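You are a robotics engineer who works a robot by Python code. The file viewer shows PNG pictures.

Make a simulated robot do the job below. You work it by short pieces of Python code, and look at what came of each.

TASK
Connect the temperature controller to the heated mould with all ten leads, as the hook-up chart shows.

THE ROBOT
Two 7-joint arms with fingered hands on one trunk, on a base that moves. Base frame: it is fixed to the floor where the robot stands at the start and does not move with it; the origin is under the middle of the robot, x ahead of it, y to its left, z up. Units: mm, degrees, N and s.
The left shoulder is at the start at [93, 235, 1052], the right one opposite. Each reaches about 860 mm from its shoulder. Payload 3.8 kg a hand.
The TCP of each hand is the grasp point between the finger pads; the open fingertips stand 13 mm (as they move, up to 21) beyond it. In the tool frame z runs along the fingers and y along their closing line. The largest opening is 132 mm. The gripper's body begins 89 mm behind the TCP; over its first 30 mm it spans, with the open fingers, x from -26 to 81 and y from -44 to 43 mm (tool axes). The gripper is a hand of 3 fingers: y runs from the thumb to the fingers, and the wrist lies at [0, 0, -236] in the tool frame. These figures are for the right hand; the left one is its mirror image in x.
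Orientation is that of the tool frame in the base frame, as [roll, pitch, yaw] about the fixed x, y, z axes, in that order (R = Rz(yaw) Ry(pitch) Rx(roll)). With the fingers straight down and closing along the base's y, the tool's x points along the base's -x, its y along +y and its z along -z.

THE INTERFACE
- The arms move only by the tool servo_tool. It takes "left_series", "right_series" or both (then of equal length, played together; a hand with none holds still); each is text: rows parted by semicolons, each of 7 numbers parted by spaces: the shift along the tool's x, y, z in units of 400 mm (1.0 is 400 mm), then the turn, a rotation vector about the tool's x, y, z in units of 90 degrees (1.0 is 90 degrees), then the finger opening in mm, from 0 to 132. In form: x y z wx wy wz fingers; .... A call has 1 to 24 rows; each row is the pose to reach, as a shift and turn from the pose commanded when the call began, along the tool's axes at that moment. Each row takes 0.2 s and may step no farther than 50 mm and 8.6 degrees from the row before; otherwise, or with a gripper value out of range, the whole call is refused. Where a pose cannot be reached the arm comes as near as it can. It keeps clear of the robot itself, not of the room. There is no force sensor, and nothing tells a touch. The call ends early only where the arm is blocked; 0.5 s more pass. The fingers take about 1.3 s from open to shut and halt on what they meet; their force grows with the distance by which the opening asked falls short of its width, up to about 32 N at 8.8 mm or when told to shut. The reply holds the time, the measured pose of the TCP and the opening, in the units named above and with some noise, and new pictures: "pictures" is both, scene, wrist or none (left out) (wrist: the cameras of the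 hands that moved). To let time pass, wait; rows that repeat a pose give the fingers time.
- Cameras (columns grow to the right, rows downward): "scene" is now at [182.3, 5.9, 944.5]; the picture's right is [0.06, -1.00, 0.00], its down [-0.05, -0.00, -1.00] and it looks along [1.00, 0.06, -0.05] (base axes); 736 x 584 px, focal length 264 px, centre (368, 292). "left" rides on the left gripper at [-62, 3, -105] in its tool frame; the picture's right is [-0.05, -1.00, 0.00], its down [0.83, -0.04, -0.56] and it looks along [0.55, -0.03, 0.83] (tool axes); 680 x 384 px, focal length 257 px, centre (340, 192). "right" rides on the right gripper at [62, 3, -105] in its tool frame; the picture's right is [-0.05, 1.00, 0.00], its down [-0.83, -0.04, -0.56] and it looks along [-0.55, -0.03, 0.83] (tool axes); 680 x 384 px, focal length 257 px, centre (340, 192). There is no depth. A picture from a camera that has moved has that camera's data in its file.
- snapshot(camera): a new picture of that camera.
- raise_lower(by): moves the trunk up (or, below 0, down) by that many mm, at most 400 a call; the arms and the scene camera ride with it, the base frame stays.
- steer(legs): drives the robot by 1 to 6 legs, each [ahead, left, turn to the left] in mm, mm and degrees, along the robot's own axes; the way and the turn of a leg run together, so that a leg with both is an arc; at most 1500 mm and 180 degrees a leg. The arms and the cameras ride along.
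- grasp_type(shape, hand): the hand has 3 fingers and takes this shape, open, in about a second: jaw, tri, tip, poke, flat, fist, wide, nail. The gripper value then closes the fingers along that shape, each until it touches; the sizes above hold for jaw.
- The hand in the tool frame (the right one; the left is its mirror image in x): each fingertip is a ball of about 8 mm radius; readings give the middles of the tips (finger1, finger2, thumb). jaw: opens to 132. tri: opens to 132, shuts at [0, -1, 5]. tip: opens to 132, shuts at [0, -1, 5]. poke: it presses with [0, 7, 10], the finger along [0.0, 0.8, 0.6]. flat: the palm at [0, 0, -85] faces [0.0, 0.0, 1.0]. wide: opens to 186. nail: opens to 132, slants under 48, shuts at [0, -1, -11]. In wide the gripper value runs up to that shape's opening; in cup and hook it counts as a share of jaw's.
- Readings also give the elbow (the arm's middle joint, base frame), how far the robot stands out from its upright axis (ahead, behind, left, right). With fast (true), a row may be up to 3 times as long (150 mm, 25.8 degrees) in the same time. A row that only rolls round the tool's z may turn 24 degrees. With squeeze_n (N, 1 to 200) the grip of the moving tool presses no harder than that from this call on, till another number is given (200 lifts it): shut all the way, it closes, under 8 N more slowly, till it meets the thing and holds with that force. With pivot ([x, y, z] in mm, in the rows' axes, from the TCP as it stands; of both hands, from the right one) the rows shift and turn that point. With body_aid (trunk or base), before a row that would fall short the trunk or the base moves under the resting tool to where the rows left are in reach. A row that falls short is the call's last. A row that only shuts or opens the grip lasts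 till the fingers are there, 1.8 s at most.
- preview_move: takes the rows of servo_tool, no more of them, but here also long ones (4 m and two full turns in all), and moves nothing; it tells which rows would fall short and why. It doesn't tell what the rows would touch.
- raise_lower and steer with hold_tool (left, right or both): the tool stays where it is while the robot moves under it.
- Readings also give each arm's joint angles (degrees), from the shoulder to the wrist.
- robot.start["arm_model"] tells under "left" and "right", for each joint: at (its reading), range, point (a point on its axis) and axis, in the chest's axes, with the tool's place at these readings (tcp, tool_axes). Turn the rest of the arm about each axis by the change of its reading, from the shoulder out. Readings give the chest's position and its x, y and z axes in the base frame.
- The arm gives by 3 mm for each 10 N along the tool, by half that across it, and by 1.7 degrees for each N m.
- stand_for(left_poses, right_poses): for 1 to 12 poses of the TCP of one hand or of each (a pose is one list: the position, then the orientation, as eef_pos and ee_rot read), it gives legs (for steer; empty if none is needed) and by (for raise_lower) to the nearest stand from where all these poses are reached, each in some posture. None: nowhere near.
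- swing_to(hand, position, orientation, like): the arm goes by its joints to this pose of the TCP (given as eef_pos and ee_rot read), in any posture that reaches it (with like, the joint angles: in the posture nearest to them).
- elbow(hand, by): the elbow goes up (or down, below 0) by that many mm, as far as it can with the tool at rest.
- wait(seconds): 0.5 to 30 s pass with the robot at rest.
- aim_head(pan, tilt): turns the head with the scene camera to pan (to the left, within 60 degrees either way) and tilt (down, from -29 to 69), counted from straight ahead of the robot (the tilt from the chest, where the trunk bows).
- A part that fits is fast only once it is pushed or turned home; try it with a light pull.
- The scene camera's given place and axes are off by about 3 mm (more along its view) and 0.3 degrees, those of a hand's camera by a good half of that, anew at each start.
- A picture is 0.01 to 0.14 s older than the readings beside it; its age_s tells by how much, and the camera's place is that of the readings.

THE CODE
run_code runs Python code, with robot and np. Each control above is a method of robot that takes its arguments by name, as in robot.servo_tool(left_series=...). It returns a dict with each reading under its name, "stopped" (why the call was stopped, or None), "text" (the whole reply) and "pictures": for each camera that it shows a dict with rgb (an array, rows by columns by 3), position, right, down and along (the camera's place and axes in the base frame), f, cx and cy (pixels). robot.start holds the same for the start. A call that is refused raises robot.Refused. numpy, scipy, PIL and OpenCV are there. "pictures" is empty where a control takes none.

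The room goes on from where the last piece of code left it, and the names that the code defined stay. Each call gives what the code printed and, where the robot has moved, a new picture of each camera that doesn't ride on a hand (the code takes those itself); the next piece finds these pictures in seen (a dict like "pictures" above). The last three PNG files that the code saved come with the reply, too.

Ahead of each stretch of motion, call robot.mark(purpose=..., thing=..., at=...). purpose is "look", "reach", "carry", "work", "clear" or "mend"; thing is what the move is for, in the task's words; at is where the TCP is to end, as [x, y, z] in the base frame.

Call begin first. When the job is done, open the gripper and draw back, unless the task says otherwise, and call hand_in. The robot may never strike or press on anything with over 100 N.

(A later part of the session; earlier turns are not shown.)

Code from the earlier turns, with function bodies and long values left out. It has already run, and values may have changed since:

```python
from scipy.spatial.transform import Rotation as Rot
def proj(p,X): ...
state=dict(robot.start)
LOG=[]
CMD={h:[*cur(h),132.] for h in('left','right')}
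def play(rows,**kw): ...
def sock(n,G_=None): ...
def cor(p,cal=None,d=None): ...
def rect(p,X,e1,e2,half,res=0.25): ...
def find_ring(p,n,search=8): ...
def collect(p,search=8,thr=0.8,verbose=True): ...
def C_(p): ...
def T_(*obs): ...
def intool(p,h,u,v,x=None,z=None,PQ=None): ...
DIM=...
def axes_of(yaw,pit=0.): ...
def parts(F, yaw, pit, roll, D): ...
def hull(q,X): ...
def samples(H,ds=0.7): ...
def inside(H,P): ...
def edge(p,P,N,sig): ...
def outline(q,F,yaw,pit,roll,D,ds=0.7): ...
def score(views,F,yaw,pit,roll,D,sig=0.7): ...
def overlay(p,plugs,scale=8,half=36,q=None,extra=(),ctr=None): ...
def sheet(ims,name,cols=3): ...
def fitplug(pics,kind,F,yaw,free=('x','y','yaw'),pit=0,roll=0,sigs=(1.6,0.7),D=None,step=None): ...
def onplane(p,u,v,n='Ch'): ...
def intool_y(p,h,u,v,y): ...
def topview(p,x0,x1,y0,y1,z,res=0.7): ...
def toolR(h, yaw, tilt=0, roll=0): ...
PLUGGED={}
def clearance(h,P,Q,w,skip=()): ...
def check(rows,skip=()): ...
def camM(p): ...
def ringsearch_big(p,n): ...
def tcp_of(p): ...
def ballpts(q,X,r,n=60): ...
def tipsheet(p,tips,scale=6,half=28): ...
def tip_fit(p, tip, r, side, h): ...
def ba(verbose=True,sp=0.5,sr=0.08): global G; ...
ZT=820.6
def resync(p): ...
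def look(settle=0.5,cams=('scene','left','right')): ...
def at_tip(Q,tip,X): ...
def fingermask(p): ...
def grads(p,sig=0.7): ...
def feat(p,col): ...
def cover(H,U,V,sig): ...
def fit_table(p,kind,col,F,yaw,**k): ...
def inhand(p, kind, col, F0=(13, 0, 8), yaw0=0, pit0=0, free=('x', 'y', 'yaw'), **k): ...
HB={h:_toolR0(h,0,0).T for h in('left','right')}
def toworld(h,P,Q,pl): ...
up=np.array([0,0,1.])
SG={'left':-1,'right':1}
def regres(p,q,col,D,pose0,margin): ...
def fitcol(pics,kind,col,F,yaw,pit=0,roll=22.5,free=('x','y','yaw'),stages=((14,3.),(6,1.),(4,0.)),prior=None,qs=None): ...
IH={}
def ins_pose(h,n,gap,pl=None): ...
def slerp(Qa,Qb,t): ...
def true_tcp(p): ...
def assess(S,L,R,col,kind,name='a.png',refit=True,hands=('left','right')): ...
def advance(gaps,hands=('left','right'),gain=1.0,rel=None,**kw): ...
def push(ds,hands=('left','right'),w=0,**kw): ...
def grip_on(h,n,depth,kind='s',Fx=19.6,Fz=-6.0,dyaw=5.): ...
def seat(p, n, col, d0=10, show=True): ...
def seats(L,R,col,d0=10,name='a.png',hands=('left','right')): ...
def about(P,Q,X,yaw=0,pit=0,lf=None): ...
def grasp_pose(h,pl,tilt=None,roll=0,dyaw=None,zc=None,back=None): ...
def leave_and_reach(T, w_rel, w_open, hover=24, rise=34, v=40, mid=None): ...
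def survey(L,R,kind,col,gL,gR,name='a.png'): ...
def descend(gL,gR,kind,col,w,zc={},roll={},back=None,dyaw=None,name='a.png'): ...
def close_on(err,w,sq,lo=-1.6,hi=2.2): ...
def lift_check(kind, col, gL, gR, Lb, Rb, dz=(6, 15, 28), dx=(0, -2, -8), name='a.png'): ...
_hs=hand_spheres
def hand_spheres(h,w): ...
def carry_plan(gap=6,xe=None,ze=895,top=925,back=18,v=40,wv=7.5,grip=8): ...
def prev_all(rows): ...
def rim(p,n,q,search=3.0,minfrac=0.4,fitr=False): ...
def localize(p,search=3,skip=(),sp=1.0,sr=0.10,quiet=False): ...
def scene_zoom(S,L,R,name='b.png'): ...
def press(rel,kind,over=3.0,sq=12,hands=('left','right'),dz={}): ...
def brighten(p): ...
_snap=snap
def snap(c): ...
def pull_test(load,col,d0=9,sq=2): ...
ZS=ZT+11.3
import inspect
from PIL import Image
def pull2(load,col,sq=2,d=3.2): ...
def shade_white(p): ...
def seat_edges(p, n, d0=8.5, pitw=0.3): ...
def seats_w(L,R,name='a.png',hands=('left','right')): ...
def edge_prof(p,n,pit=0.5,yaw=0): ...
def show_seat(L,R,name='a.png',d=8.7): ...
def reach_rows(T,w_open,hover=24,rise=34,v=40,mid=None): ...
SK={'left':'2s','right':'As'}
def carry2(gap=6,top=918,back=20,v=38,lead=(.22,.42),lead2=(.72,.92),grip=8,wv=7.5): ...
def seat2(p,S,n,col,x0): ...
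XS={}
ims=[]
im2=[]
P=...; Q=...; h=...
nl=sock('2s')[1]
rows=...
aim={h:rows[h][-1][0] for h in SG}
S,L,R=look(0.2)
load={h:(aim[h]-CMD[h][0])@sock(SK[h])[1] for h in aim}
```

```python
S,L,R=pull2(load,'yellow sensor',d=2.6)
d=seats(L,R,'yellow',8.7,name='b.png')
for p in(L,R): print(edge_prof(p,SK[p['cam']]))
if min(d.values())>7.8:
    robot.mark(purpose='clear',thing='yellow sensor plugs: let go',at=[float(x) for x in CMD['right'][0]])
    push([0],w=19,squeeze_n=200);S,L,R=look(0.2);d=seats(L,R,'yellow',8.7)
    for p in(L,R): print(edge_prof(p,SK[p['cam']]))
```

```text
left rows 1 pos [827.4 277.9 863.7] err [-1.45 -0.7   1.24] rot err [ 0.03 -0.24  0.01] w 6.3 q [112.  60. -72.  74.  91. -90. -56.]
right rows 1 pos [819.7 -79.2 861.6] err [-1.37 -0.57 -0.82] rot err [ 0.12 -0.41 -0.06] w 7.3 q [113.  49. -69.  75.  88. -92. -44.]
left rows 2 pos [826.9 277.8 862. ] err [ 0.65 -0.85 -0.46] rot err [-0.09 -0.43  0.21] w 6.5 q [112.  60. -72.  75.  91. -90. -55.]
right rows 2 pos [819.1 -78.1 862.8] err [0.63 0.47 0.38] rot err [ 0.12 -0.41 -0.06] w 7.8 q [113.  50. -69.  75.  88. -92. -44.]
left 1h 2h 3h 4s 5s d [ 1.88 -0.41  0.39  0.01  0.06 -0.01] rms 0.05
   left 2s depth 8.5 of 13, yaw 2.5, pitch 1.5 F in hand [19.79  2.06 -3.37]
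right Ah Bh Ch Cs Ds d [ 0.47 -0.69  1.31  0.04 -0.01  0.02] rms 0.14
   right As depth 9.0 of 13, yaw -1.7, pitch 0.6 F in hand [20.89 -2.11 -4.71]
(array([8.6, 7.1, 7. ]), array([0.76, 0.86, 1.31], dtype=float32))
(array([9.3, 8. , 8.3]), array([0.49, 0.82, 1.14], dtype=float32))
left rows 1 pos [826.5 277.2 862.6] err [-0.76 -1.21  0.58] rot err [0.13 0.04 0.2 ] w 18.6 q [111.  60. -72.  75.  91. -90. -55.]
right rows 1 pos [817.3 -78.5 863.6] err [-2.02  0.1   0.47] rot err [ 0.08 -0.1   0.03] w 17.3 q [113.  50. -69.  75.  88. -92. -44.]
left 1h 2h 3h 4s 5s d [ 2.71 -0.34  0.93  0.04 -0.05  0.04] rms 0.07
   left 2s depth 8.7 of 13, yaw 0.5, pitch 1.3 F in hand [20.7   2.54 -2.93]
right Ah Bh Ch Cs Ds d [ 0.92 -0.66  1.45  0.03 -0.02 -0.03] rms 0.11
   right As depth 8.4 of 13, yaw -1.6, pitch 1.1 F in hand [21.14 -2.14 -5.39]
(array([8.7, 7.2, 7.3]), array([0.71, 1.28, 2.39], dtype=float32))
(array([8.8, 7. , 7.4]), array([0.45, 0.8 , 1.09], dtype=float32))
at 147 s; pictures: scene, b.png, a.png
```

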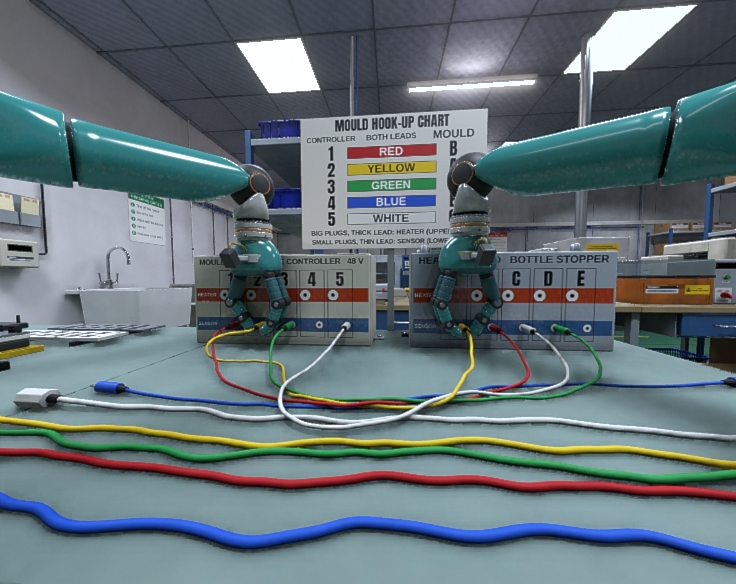

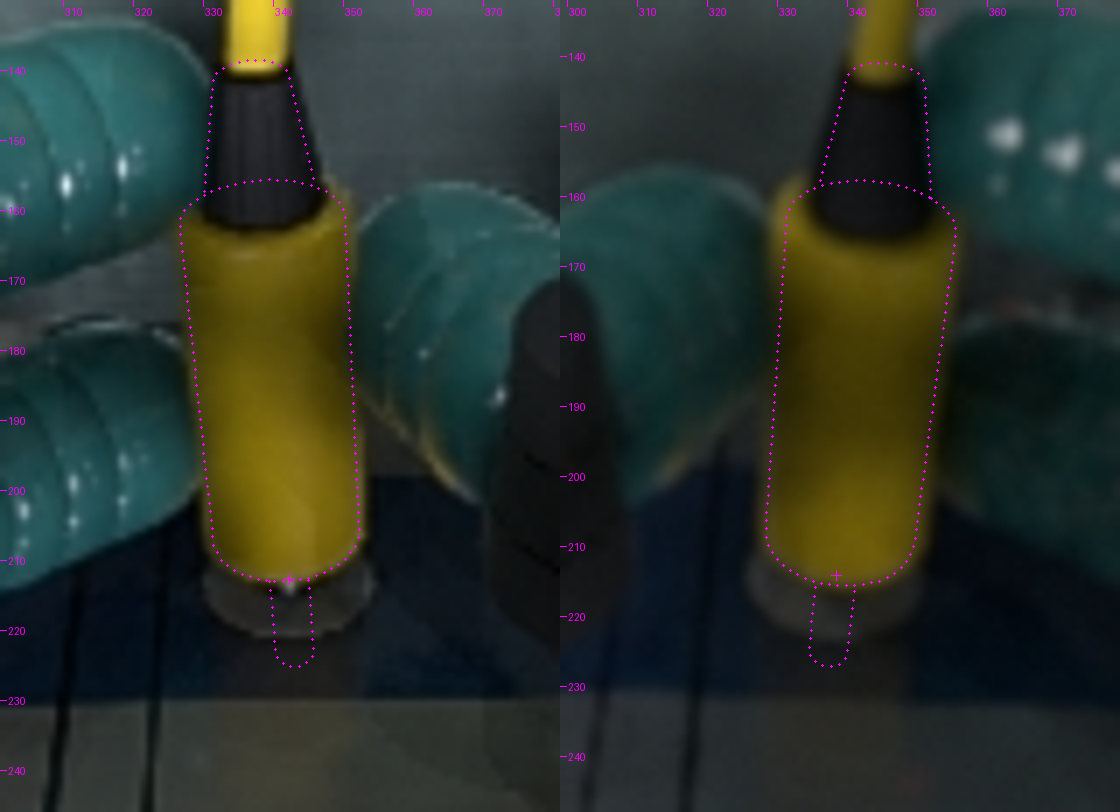

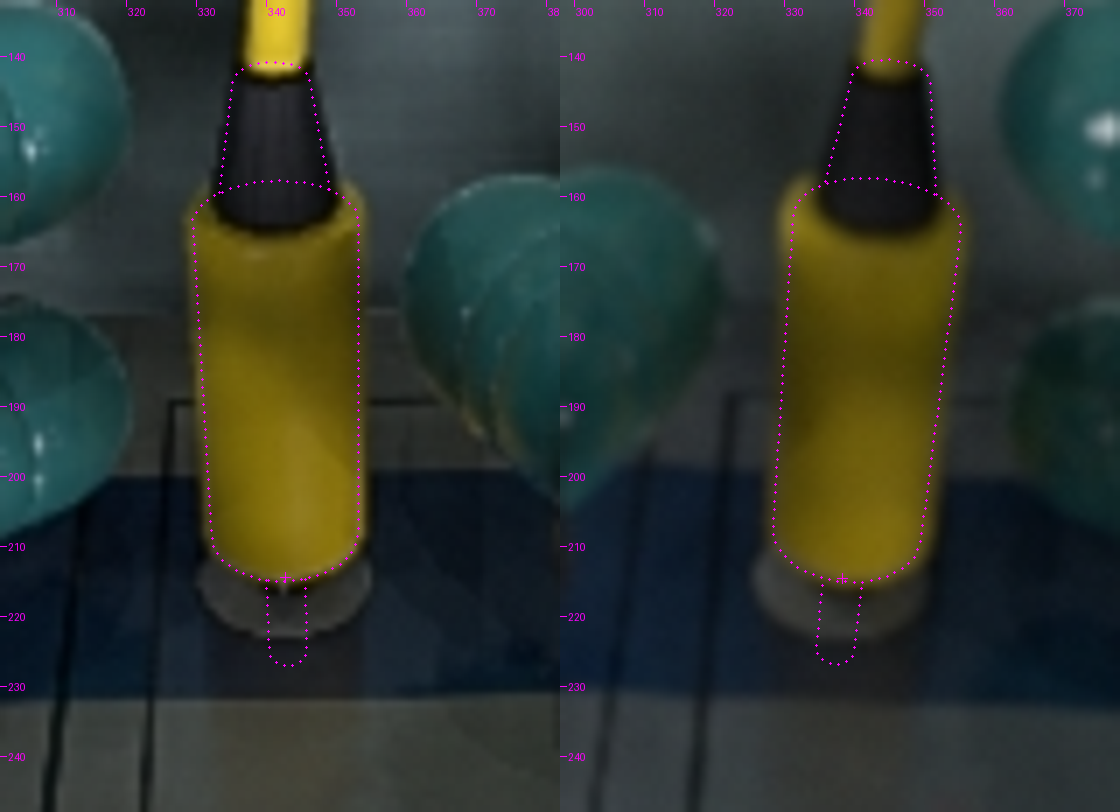

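```python
PLUGGED.update({'2s':'yellow','As':'yellow'})
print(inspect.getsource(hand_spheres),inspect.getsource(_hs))
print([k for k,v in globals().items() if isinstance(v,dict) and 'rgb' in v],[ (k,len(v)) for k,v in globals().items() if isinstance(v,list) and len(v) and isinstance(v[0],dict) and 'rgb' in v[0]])
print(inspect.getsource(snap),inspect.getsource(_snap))
topview(S,450,880,-450,560,ZT+3,0.8).save('b.png')
bL,s1=fit_table(S,'s','blue',(642,376),94,free=('x','y'));print(bL[:2],s1)
```

```text
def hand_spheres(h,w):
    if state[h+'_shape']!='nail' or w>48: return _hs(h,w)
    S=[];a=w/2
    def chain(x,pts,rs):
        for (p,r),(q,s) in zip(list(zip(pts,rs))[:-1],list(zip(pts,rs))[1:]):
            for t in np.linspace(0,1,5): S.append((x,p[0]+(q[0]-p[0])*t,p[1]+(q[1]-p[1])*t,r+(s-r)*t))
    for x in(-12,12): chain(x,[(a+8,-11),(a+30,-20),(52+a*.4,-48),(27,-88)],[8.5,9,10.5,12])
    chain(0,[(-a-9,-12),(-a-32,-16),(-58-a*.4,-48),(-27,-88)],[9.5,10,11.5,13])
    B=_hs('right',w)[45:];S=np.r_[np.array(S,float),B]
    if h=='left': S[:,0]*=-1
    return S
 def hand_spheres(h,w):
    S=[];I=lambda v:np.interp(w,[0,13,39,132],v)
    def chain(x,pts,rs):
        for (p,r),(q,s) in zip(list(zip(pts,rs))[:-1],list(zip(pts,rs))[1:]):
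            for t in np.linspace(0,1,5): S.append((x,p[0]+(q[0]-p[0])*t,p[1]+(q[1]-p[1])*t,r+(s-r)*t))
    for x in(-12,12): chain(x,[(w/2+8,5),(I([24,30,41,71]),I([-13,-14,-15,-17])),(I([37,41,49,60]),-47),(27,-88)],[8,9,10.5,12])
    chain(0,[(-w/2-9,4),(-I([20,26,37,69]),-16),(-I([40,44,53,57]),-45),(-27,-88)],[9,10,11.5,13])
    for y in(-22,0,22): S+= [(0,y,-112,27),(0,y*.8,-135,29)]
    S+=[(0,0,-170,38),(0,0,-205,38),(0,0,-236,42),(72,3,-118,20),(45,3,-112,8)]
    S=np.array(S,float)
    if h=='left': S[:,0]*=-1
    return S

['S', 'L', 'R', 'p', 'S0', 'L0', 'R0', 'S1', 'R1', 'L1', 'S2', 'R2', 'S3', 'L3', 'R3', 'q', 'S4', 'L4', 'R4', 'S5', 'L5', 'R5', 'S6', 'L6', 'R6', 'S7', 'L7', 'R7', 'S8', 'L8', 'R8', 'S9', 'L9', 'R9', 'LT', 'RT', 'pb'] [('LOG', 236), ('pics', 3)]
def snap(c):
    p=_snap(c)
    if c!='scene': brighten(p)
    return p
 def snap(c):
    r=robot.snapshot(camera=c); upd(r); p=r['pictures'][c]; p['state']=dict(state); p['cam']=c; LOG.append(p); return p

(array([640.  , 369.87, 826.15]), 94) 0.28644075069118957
at 147 s; pictures: b.png
```

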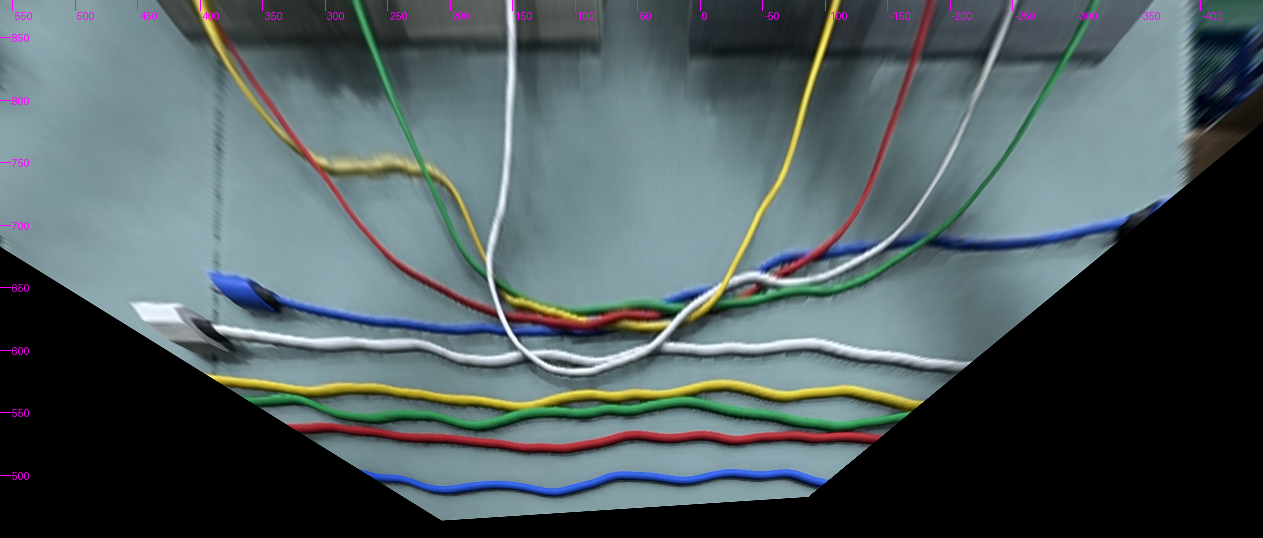

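```python
def logs(cam,near,r=12):
    return [p for p in LOG if p['cam']==cam and np.linalg.norm(tcp_of(p)[0]-near)<r]
pR=logs('right',np.array([614,-211,860.]))[-1];pL=logs('left',np.array([670,393,859.]))[-1]
bR,s=fit_table(pR,'s','blue',(693,-363),-90);print(bR[:2],s)
bL,s=fit_table(pL,'s','blue',(642,374),94);print(bL[:2],s)
sheet([overlay(pL,[bL],4,(85,70)),overlay(pR,[bR],8,(42,35)),overlay(S,[bL],8,(42,35))],'a.png',3)
```

```text
(array([ 697.93, -369.18,  826.15]), np.float64(-89.43113926117684)) 0.09397983032374371
(array([641.28, 369.34, 826.15]), np.float64(81.81344819125731)) 0.116967869657293
at 147 s; pictures: none, as the robot has not moved
```

View a.png

```text
The path a.png is not an absolute path, it should start with `/`. Maybe you meant /a.png?
```

```python
sheet([overlay(pL,[bL],4,(85,70)),overlay(pR,[bR],8,(42,35)),overlay(S,[bL],8,(42,35))],'c.png',2)
import os;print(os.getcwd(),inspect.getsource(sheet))
```

```text
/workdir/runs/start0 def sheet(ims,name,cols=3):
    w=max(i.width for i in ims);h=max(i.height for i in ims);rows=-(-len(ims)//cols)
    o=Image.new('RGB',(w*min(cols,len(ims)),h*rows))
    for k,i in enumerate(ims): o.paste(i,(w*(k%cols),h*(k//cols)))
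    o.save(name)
at 147 s; pictures: c.png
```

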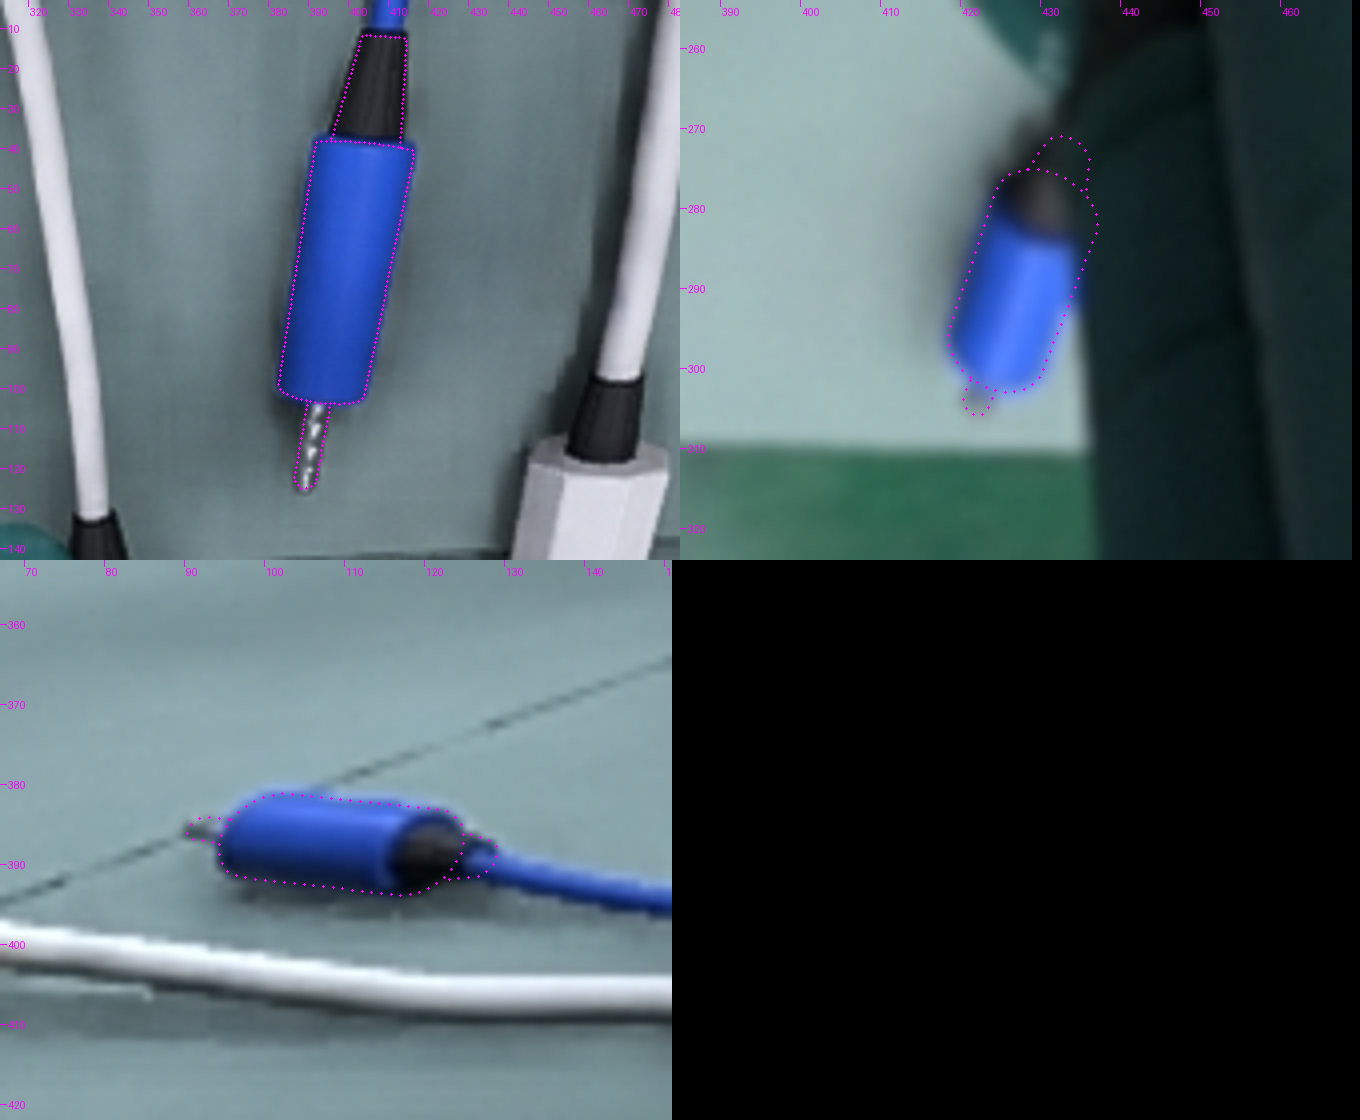

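```python
T={'left':grasp_pose('left',bL,zc=ZS),'right':grasp_pose('right',bR,zc=ZS)}
rows=reach_rows(T,17,hover=26,rise=38)
if prev_all(rows):
    robot.mark(purpose='reach',thing='blue sensor lead: both plugs',at=[float(x) for x in T['right'][0]])
    play(rows,squeeze_n=200)
    S,L,R=look(0.3);bL,bR=survey(L,R,'s','blue',bL,bR)
    Image.fromarray(np.concatenate([L['rgb'],R['rgb']],0)).resize((1020,1152),Image.LANCZOS).save('b.png')
```

```text
left min clearance {'table': (np.float64(23.7), 17), 'ctl': (np.float64(4.9), 0), 'mould': (np.float64(214.7), 0), 'plugs': (np.float64(15.0), 0)}
right min clearance {'table': (np.float64(23.7), 17), 'ctl': (np.float64(107.0), 0), 'mould': (np.float64(6.3), 0), 'plugs': (np.float64(19.1), 0)}
every row is in reach
left rows 18 pos [637.3 351.2 857.8] err [-1.33  0.17 -0.1 ] rot err [ 0.04 -0.31  0.27] w 17.3 q [107.  92. -72. 122.  98. -87.  44.]
right rows 18 pos [ 695.9 -352.3  855. ] err [-1.83 -1.62 -2.9 ] rot err [-0.17 -0.41  0.25] w 15.7 q [ 99.  94. -68. 102.  96. -88.  28.]
left [640.81 369.2  826.15] 81.7 rms 0.11 | right [ 696.3  -367.78  826.15] -88.5 rms 0.08
at 151 s; pictures: scene, a.png, b.png
```

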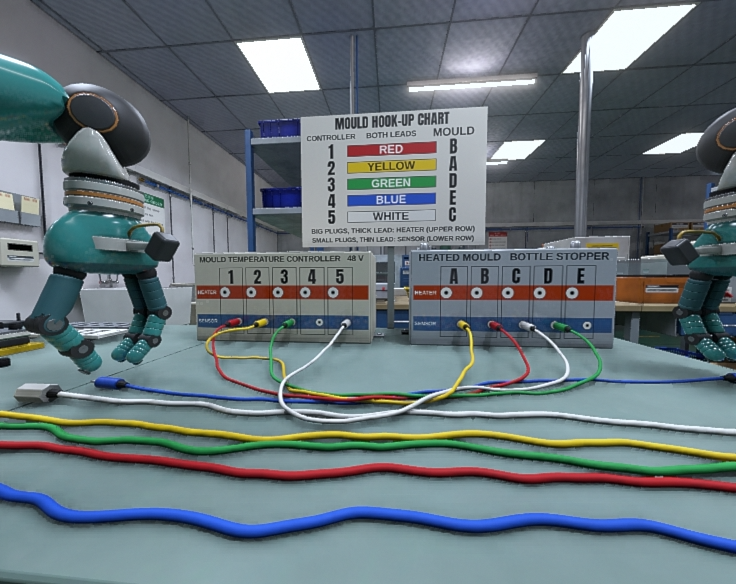

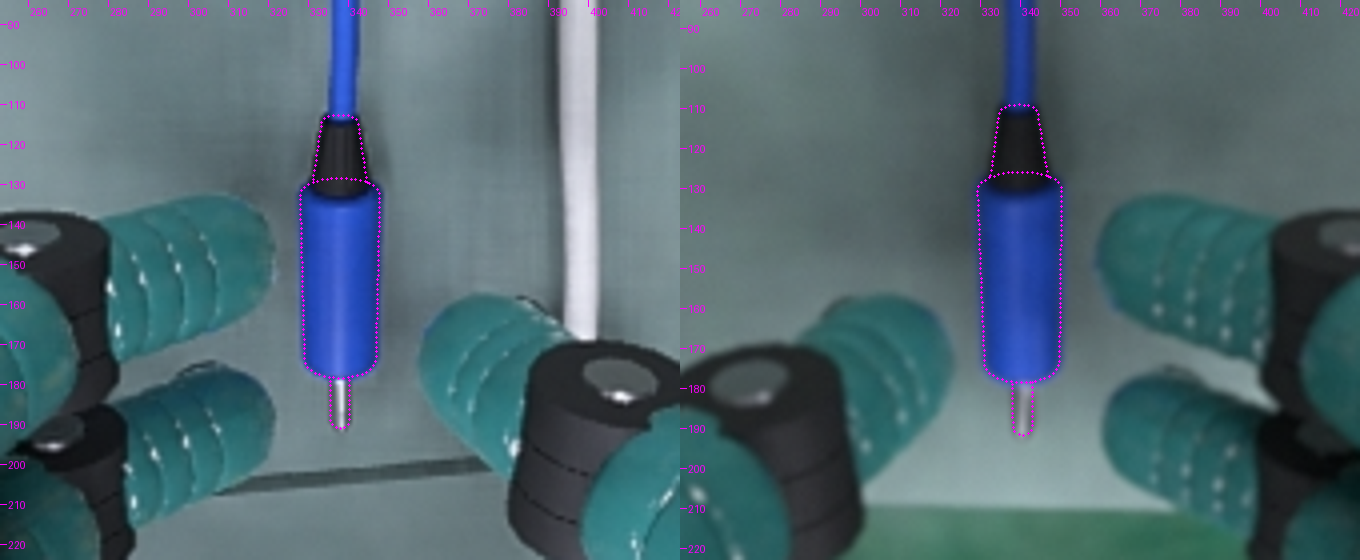

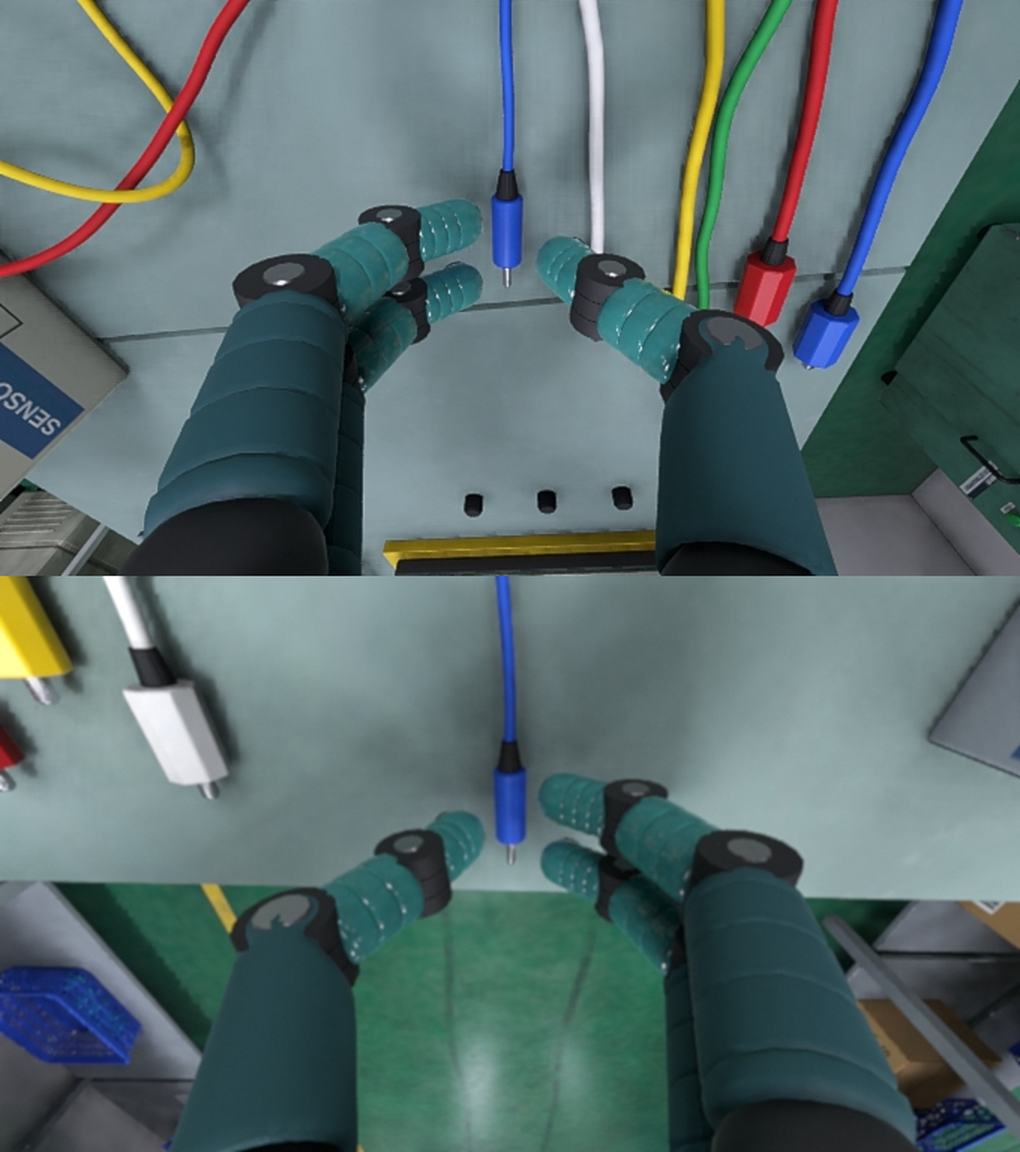

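```python
SK={'left':'4s','right':'Es'}
bL,bR,err,L,R=descend(bL,bR,'s','blue',17,zc={'left':ZS,'right':ZS},name='b.png')
ok=all(-1.6<e[0]<2.2 and abs(e[1])<2.2 and e[2]>-4.2 for e in err.values());print(ok)
if ok:
    err={h:(e[0],e[1],0,e[3],e[4]) for h,e in err.items()}
    close_on(err,17,8);S,L,R=look(0.1)
    bL2,bR2=survey(L,R,'s','blue',bL,bR);print(state['left_fingertips'],state['right_fingertips'])
```

```text
left rows 4 pos [640.5 349.2 833.3] err [ 2.36 -1.7   1.4 ] rot err [-0.24 -0.16 -0.24] w 17.8 q [104.  91. -74. 121.  95. -84.  43.]
right rows 4 pos [ 698.  -349.6  835.5] err [ 2.21 -0.31  3.6 ] rot err [ 0.21 -0.08 -0.11] w 16.6 q [ 97.  93. -68. 101.  96. -85.  28.]
left [641.3  370.87 826.15] 81.5 rms 0.12 | right [ 697.4  -368.79  826.15] -88.4 rms 0.10
   left to go: along 2.3 across 2.0 up -3.4
   right to go: along 0.4 across -2.2 up -4.1
False
at 152 s; pictures: scene, b.png
```

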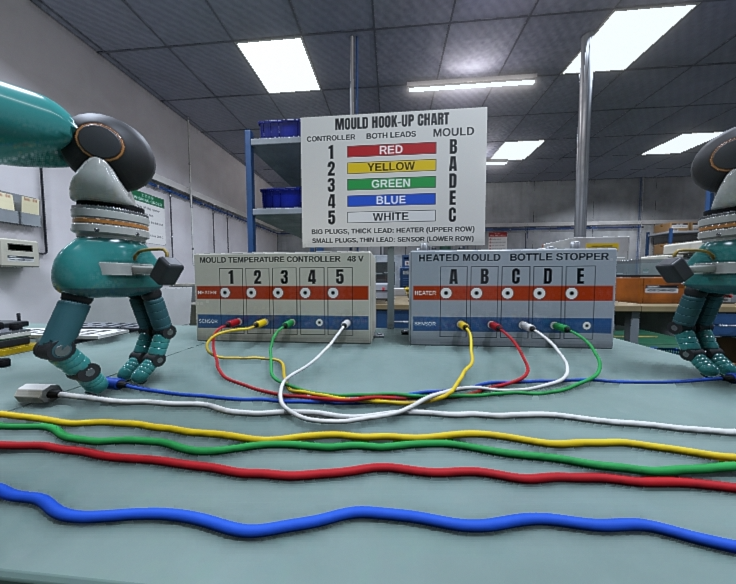

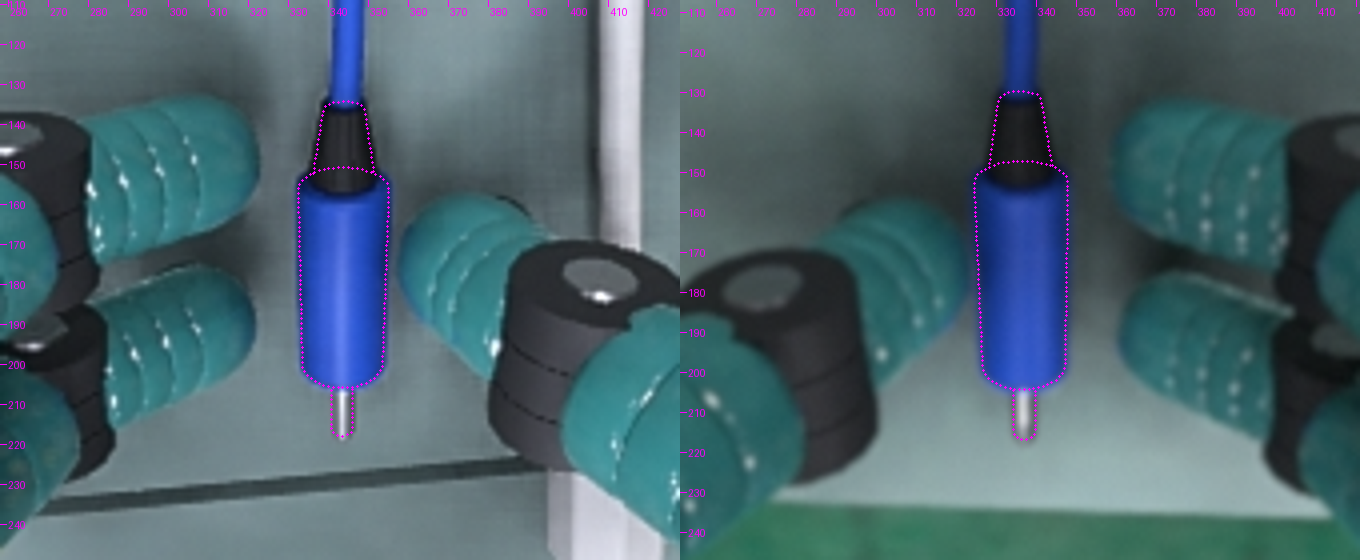

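```python
close_on({h:(0,0,0,e[3],e[4]) for h,e in err.items()},17,8);S,L,R=look(0.1)
bL2,bR2=survey(L,R,'s','blue',bL,bR,'b.png');print(state['left_fingertips'],state['right_fingertips'])
robot.mark(purpose='carry',thing='blue sensor lead to sensor sockets 4 and E',at=[float(x) for x in sock('Es')[0]-[25,0,-7]])
S,L,R=lift_check('s','blue',bL2,bR2,L,R,dz=(8,17,30),dx=(0,0,2))
```

```text
left rows 1 pos [639.1 350.5 834.2] err [-1.02  0.52 -1.12] rot err [0.19 0.25 0.12] w 4.2 q [105.  91. -74. 121.  95. -85.  43.]
right rows 1 pos [ 698.7 -349.8  835.7] err [-0.36  0.05 -0.26] rot err [ 0.08 -0.32  0.09] w 4.3 q [ 97.  93. -68. 101.  96. -85.  28.]
left [641.38 370.05 826.15] 84.5 rms 0.09 | right [ 698.   -367.18  826.15] -91.5 rms 0.08
[[-12.7, 12.4, 5.2], [12.2, 11.4, 5.5], [-1.0, -12.9, 5.2]] [[12.1, 12.8, 5.7], [-12.3, 11.2, 6.1], [0.0, -12.0, 4.7]]
left on bench, in hand [18.72  1.94 -9.26] 6.0 -2.9
right on bench, in hand [ 17.91  -1.14 -10.07] -5.9 -2.5
left rows 3 pos [643.4 350.9 859.9] err [ 1.95  0.01 -4.56] rot err [0.04 0.06 0.08] w 5.6 q [107.  91. -71. 120.  98. -88.  43.]
right rows 3 pos [ 699.9 -348.9  861.9] err [ 0.22 -0.08 -3.52] rot err [-0.18  0.37 -0.01] w 5.6 q [ 99.  94. -66. 100.  97. -89.  28.]
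[[-12.9, 11.0, 5.0], [11.8, 9.7, 4.8], [0.5, -11.8, 4.0]] [[12.7, 12.6, 4.0], [-12.1, 10.6, 5.1], [0.3, -12.0, 4.0]]
left lifted [19.05  2.31 -9.26] 7.6 -2.9 rms 0.09
right lifted [ 17.89  -1.5  -10.07] -6.9 -2.5 rms 0.08
at 154 s; pictures: scene, b.png, a.png
```

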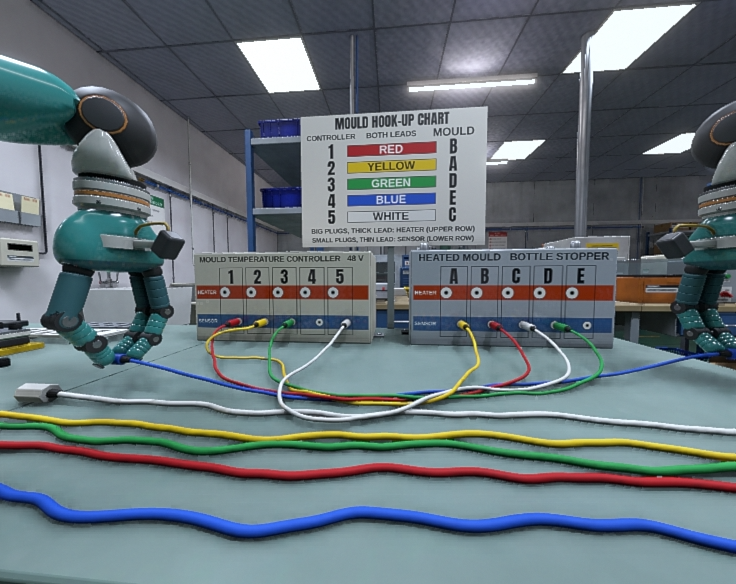

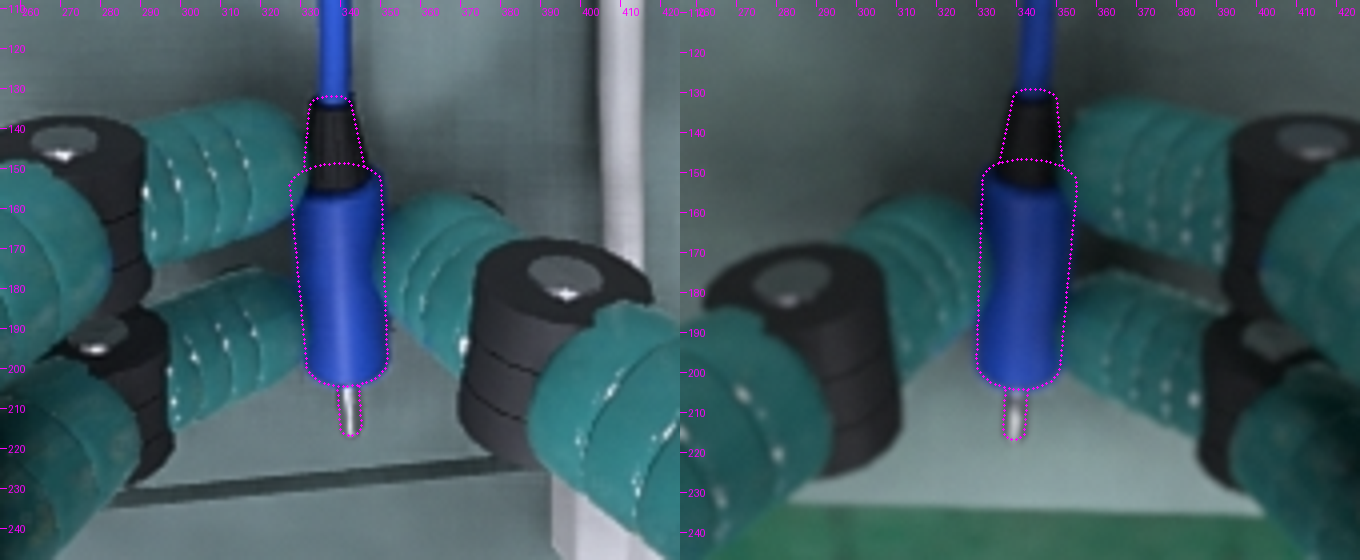

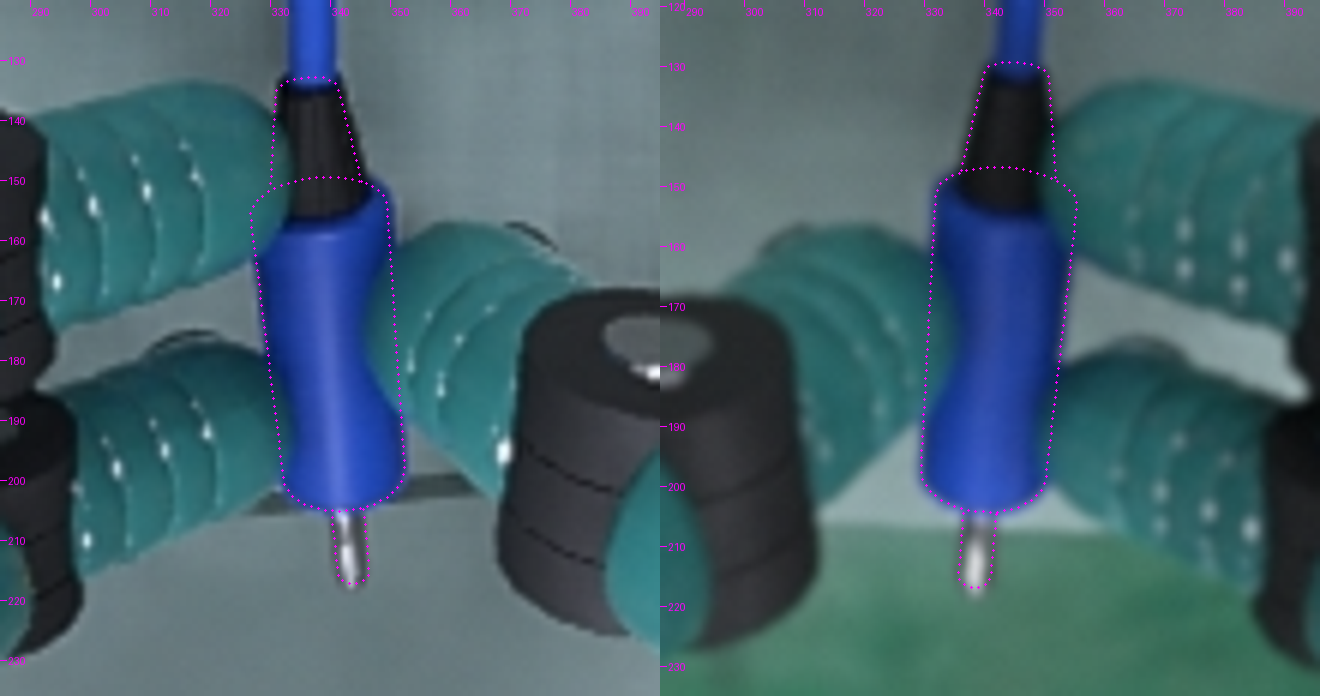

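```python
rows=carry2(top=912,lead={'left':(.18,.5),'right':(.05,.5)},lead2={'left':(.7,.95),'right':(.6,.9)})
for h in rows: print(h,np.round([r[0] for r in rows[h]]).tolist())
if prev_all(rows):
    play(rows);S,L,R=look(0.3);IH0=dict(IH);rel=assess(S,L,R,'blue','s');scene_zoom(S,L,R)
```

```text
left min clearance {'table': (np.float64(34.0), 16), 'ctl': (np.float64(14.3), 16), 'mould': (np.float64(118.8), 16), 'plugs': (np.float64(17.6), 16)}
right min clearance {'table': (np.float64(35.1), 16), 'ctl': (np.float64(318.1), 16), 'mould': (np.float64(12.6), 16), 'plugs': (np.float64(18.7), 16)}
left [[644.0, 337.0, 871.0], [647.0, 322.0, 883.0], [652.0, 306.0, 895.0], [657.0, 290.0, 905.0], [664.0, 273.0, 912.0], [672.0, 257.0, 913.0], [683.0, 240.0, 913.0], [696.0, 224.0, 912.0], [710.0, 208.0, 911.0], [726.0, 195.0, 910.0], [743.0, 186.0, 908.0], [762.0, 181.0, 899.0], [782.0, 177.0, 881.0], [794.0, 176.0, 873.0], [803.0, 176.0, 870.0], [808.0, 176.0, 869.0], [811.0, 176.0, 868.0]]
right [[699.0, -344.0, 873.0], [699.0, -339.0, 884.0], [700.0, -333.0, 896.0], [701.0, -327.0, 906.0], [702.0, -321.0, 913.0], [704.0, -316.0, 914.0], [708.0, -311.0, 914.0], [716.0, -306.0, 913.0], [725.0, -301.0, 912.0], [736.0, -297.0, 911.0], [747.0, -294.0, 909.0], [760.0, -290.0, 900.0], [775.0, -287.0, 882.0], [786.0, -287.0, 874.0], [794.0, -287.0, 871.0], [799.0, -287.0, 870.0], [803.0, -287.0, 869.0]]
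every row is in reach
left rows 17 pos [811.  175.6 870.3] err [-0.01 -0.21  2.  ] rot err [ 0.29 -0.2   0.11] w 5.5 q [116.  50. -72.  76.  92. -92. -47.]
right rows 17 pos [ 805.1 -285.3  870.7] err [2.15 1.72 1.41] rot err [-0.21  0.07 -0.11] w 7.6 q [106.  73. -66.  78.  92. -93. -66.]
left 1s 2h 2s 3h 4h 4s 5h d [ 1.74  0.64  0.17 -0.01 -0.06 -0.02] rms 0.08
   left in hand [19.15  2.36 -9.26] yaw 7.1 pit -2.9 moved [0.1  0.05 0.  ] rms 0.07 | tip (in,left,up) [-6.11  0.84  1.12] axis -0.4 0.1
right Bs Ch Eh Es d [ 1.12  1.01  0.79 -0.   -0.03 -0.07] rms 0.09
   right in hand [ 18.66  -1.97 -10.07] yaw -7.5 pit -2.5 moved [ 0.77 -0.47  0.  ] rms 0.11 | tip (in,left,up) [-2.46  1.1   1.14] axis -0.7 -0.2
at 158 s; pictures: scene, a.png, b.png
```

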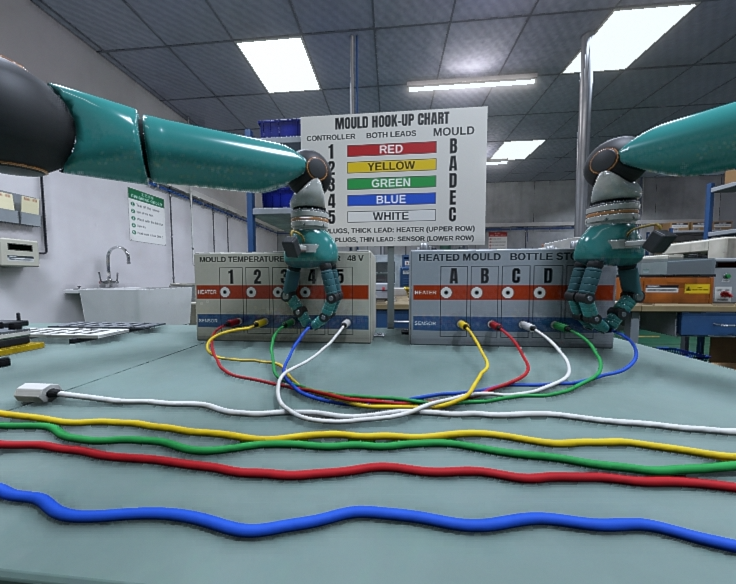

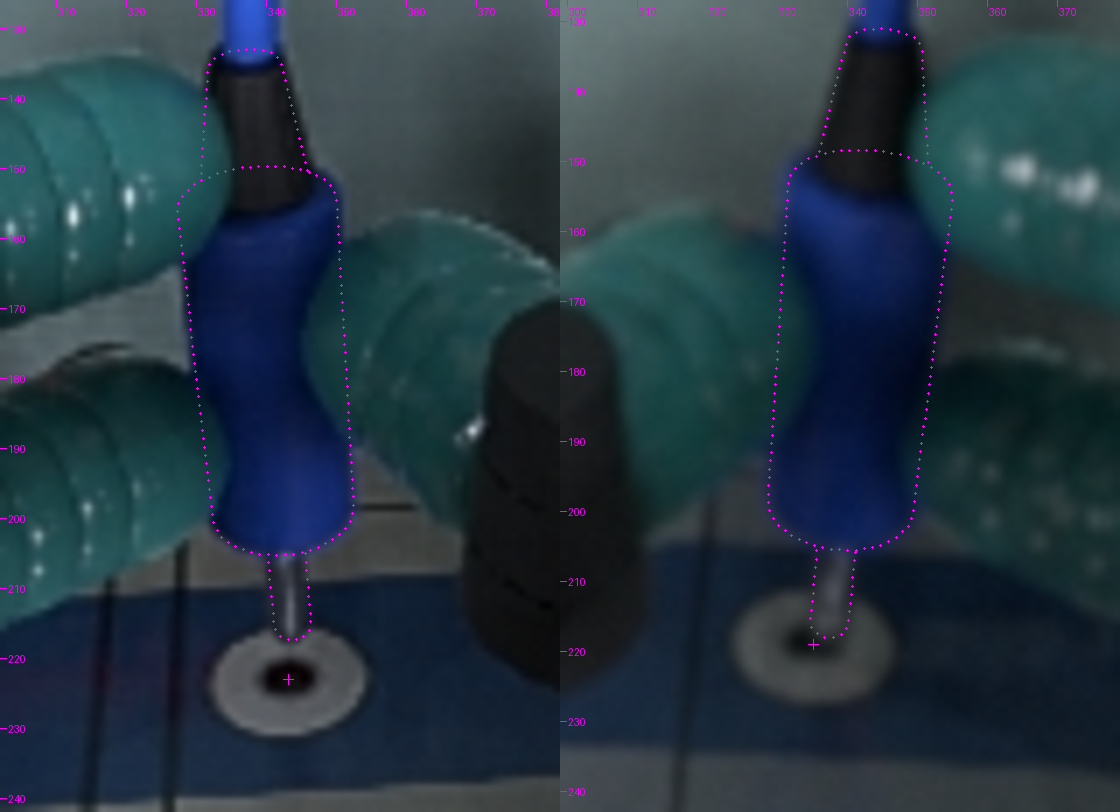

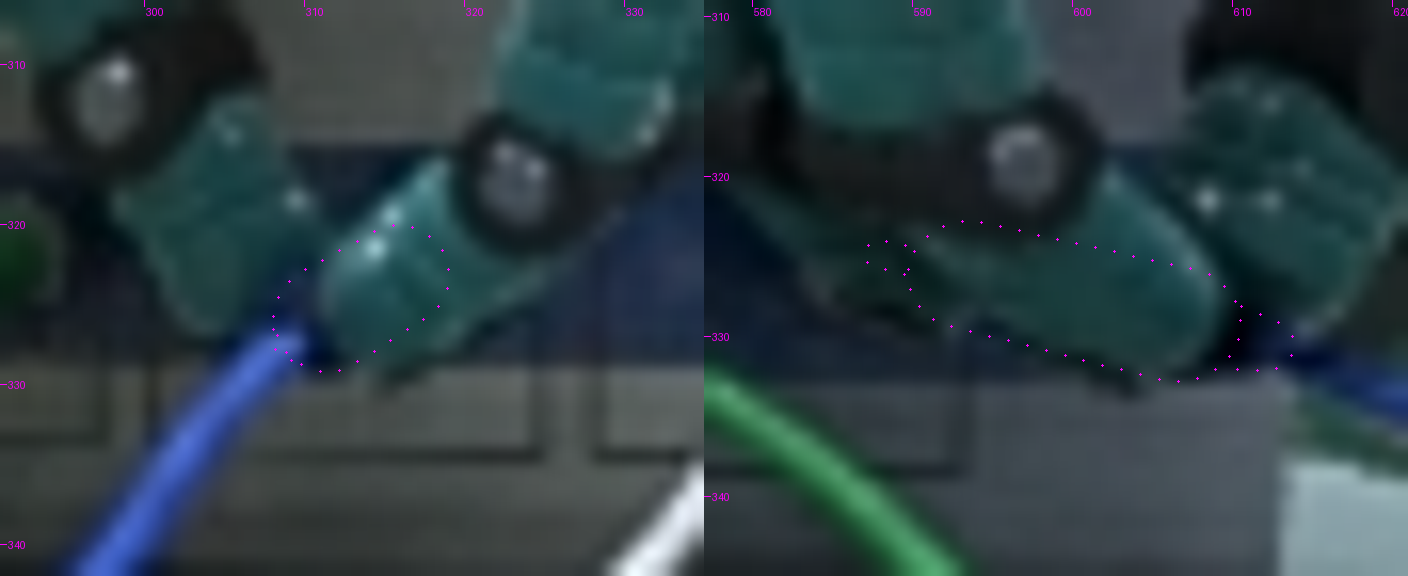

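```python
robot.mark(purpose='work',thing='blue sensor plugs into sensor sockets 4 and E',at=[float(x) for x in ins_pose('right','Es',-9.2)[0]])
G_={'left':[3.2,1.2,-1.2,-4.2],'right':[2.0,1.0,-1.2,-4.2]}
play({h:[(ins_pose(h,SK[h],g)[0]-up*z,ins_pose(h,SK[h],g)[1],0) for g,z in zip(G_[h],(0.1,0.1,0.3,0.7))] for h in SG})
S,L,R=look(0.1)
rel=assess(S,L,R,'blue','s');print(state['left_fingertips'],state['right_fingertips'])
```

```text
left rows 4 pos [819.3 175.4 869.2] err [-1.8 -0.   1.6] rot err [-0.36 -0.    0.07] w 5.5 q [116.  49. -72.  72.  91. -92. -49.]
right rows 4 pos [ 809.3 -289.2  868.5] err [-3.04 -2.17 -0.05] rot err [-0.12 -0.43  0.39] w 7.7 q [106.  73. -66.  76.  92. -92. -68.]
left 1s 2s 3h 4h 4s 5h d [ 1.41 -1.2   0.99  0.03  0.03  0.04] rms 0.07
   left in hand [18.73  2.55 -9.26] yaw 8.1 pit -2.9 moved [-0.42  0.19  0.  ] rms 0.10 | tip (in,left,up) [3.4  0.45 0.59] axis 1.0 -0.1
right Bs Ch Eh Es d [ 1.15  1.12 -0.04  0.03 -0.02 -0.03] rms 0.13
   right in hand [ 18.64  -1.16 -10.07] yaw -5.2 pit -2.5 moved [-0.02  0.81  0.  ] rms 0.13 | tip (in,left,up) [ 2.39 -0.34 -0.75] axis 2.6 0.4
[[-12.9, 11.0, 5.0], [11.6, 9.1, 6.2], [0.5, -11.8, 4.0]] [[12.7, 12.6, 4.0], [-12.0, 10.7, 6.6], [0.1, -11.0, 2.9]]
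at 159 s; pictures: scene, a.png
```

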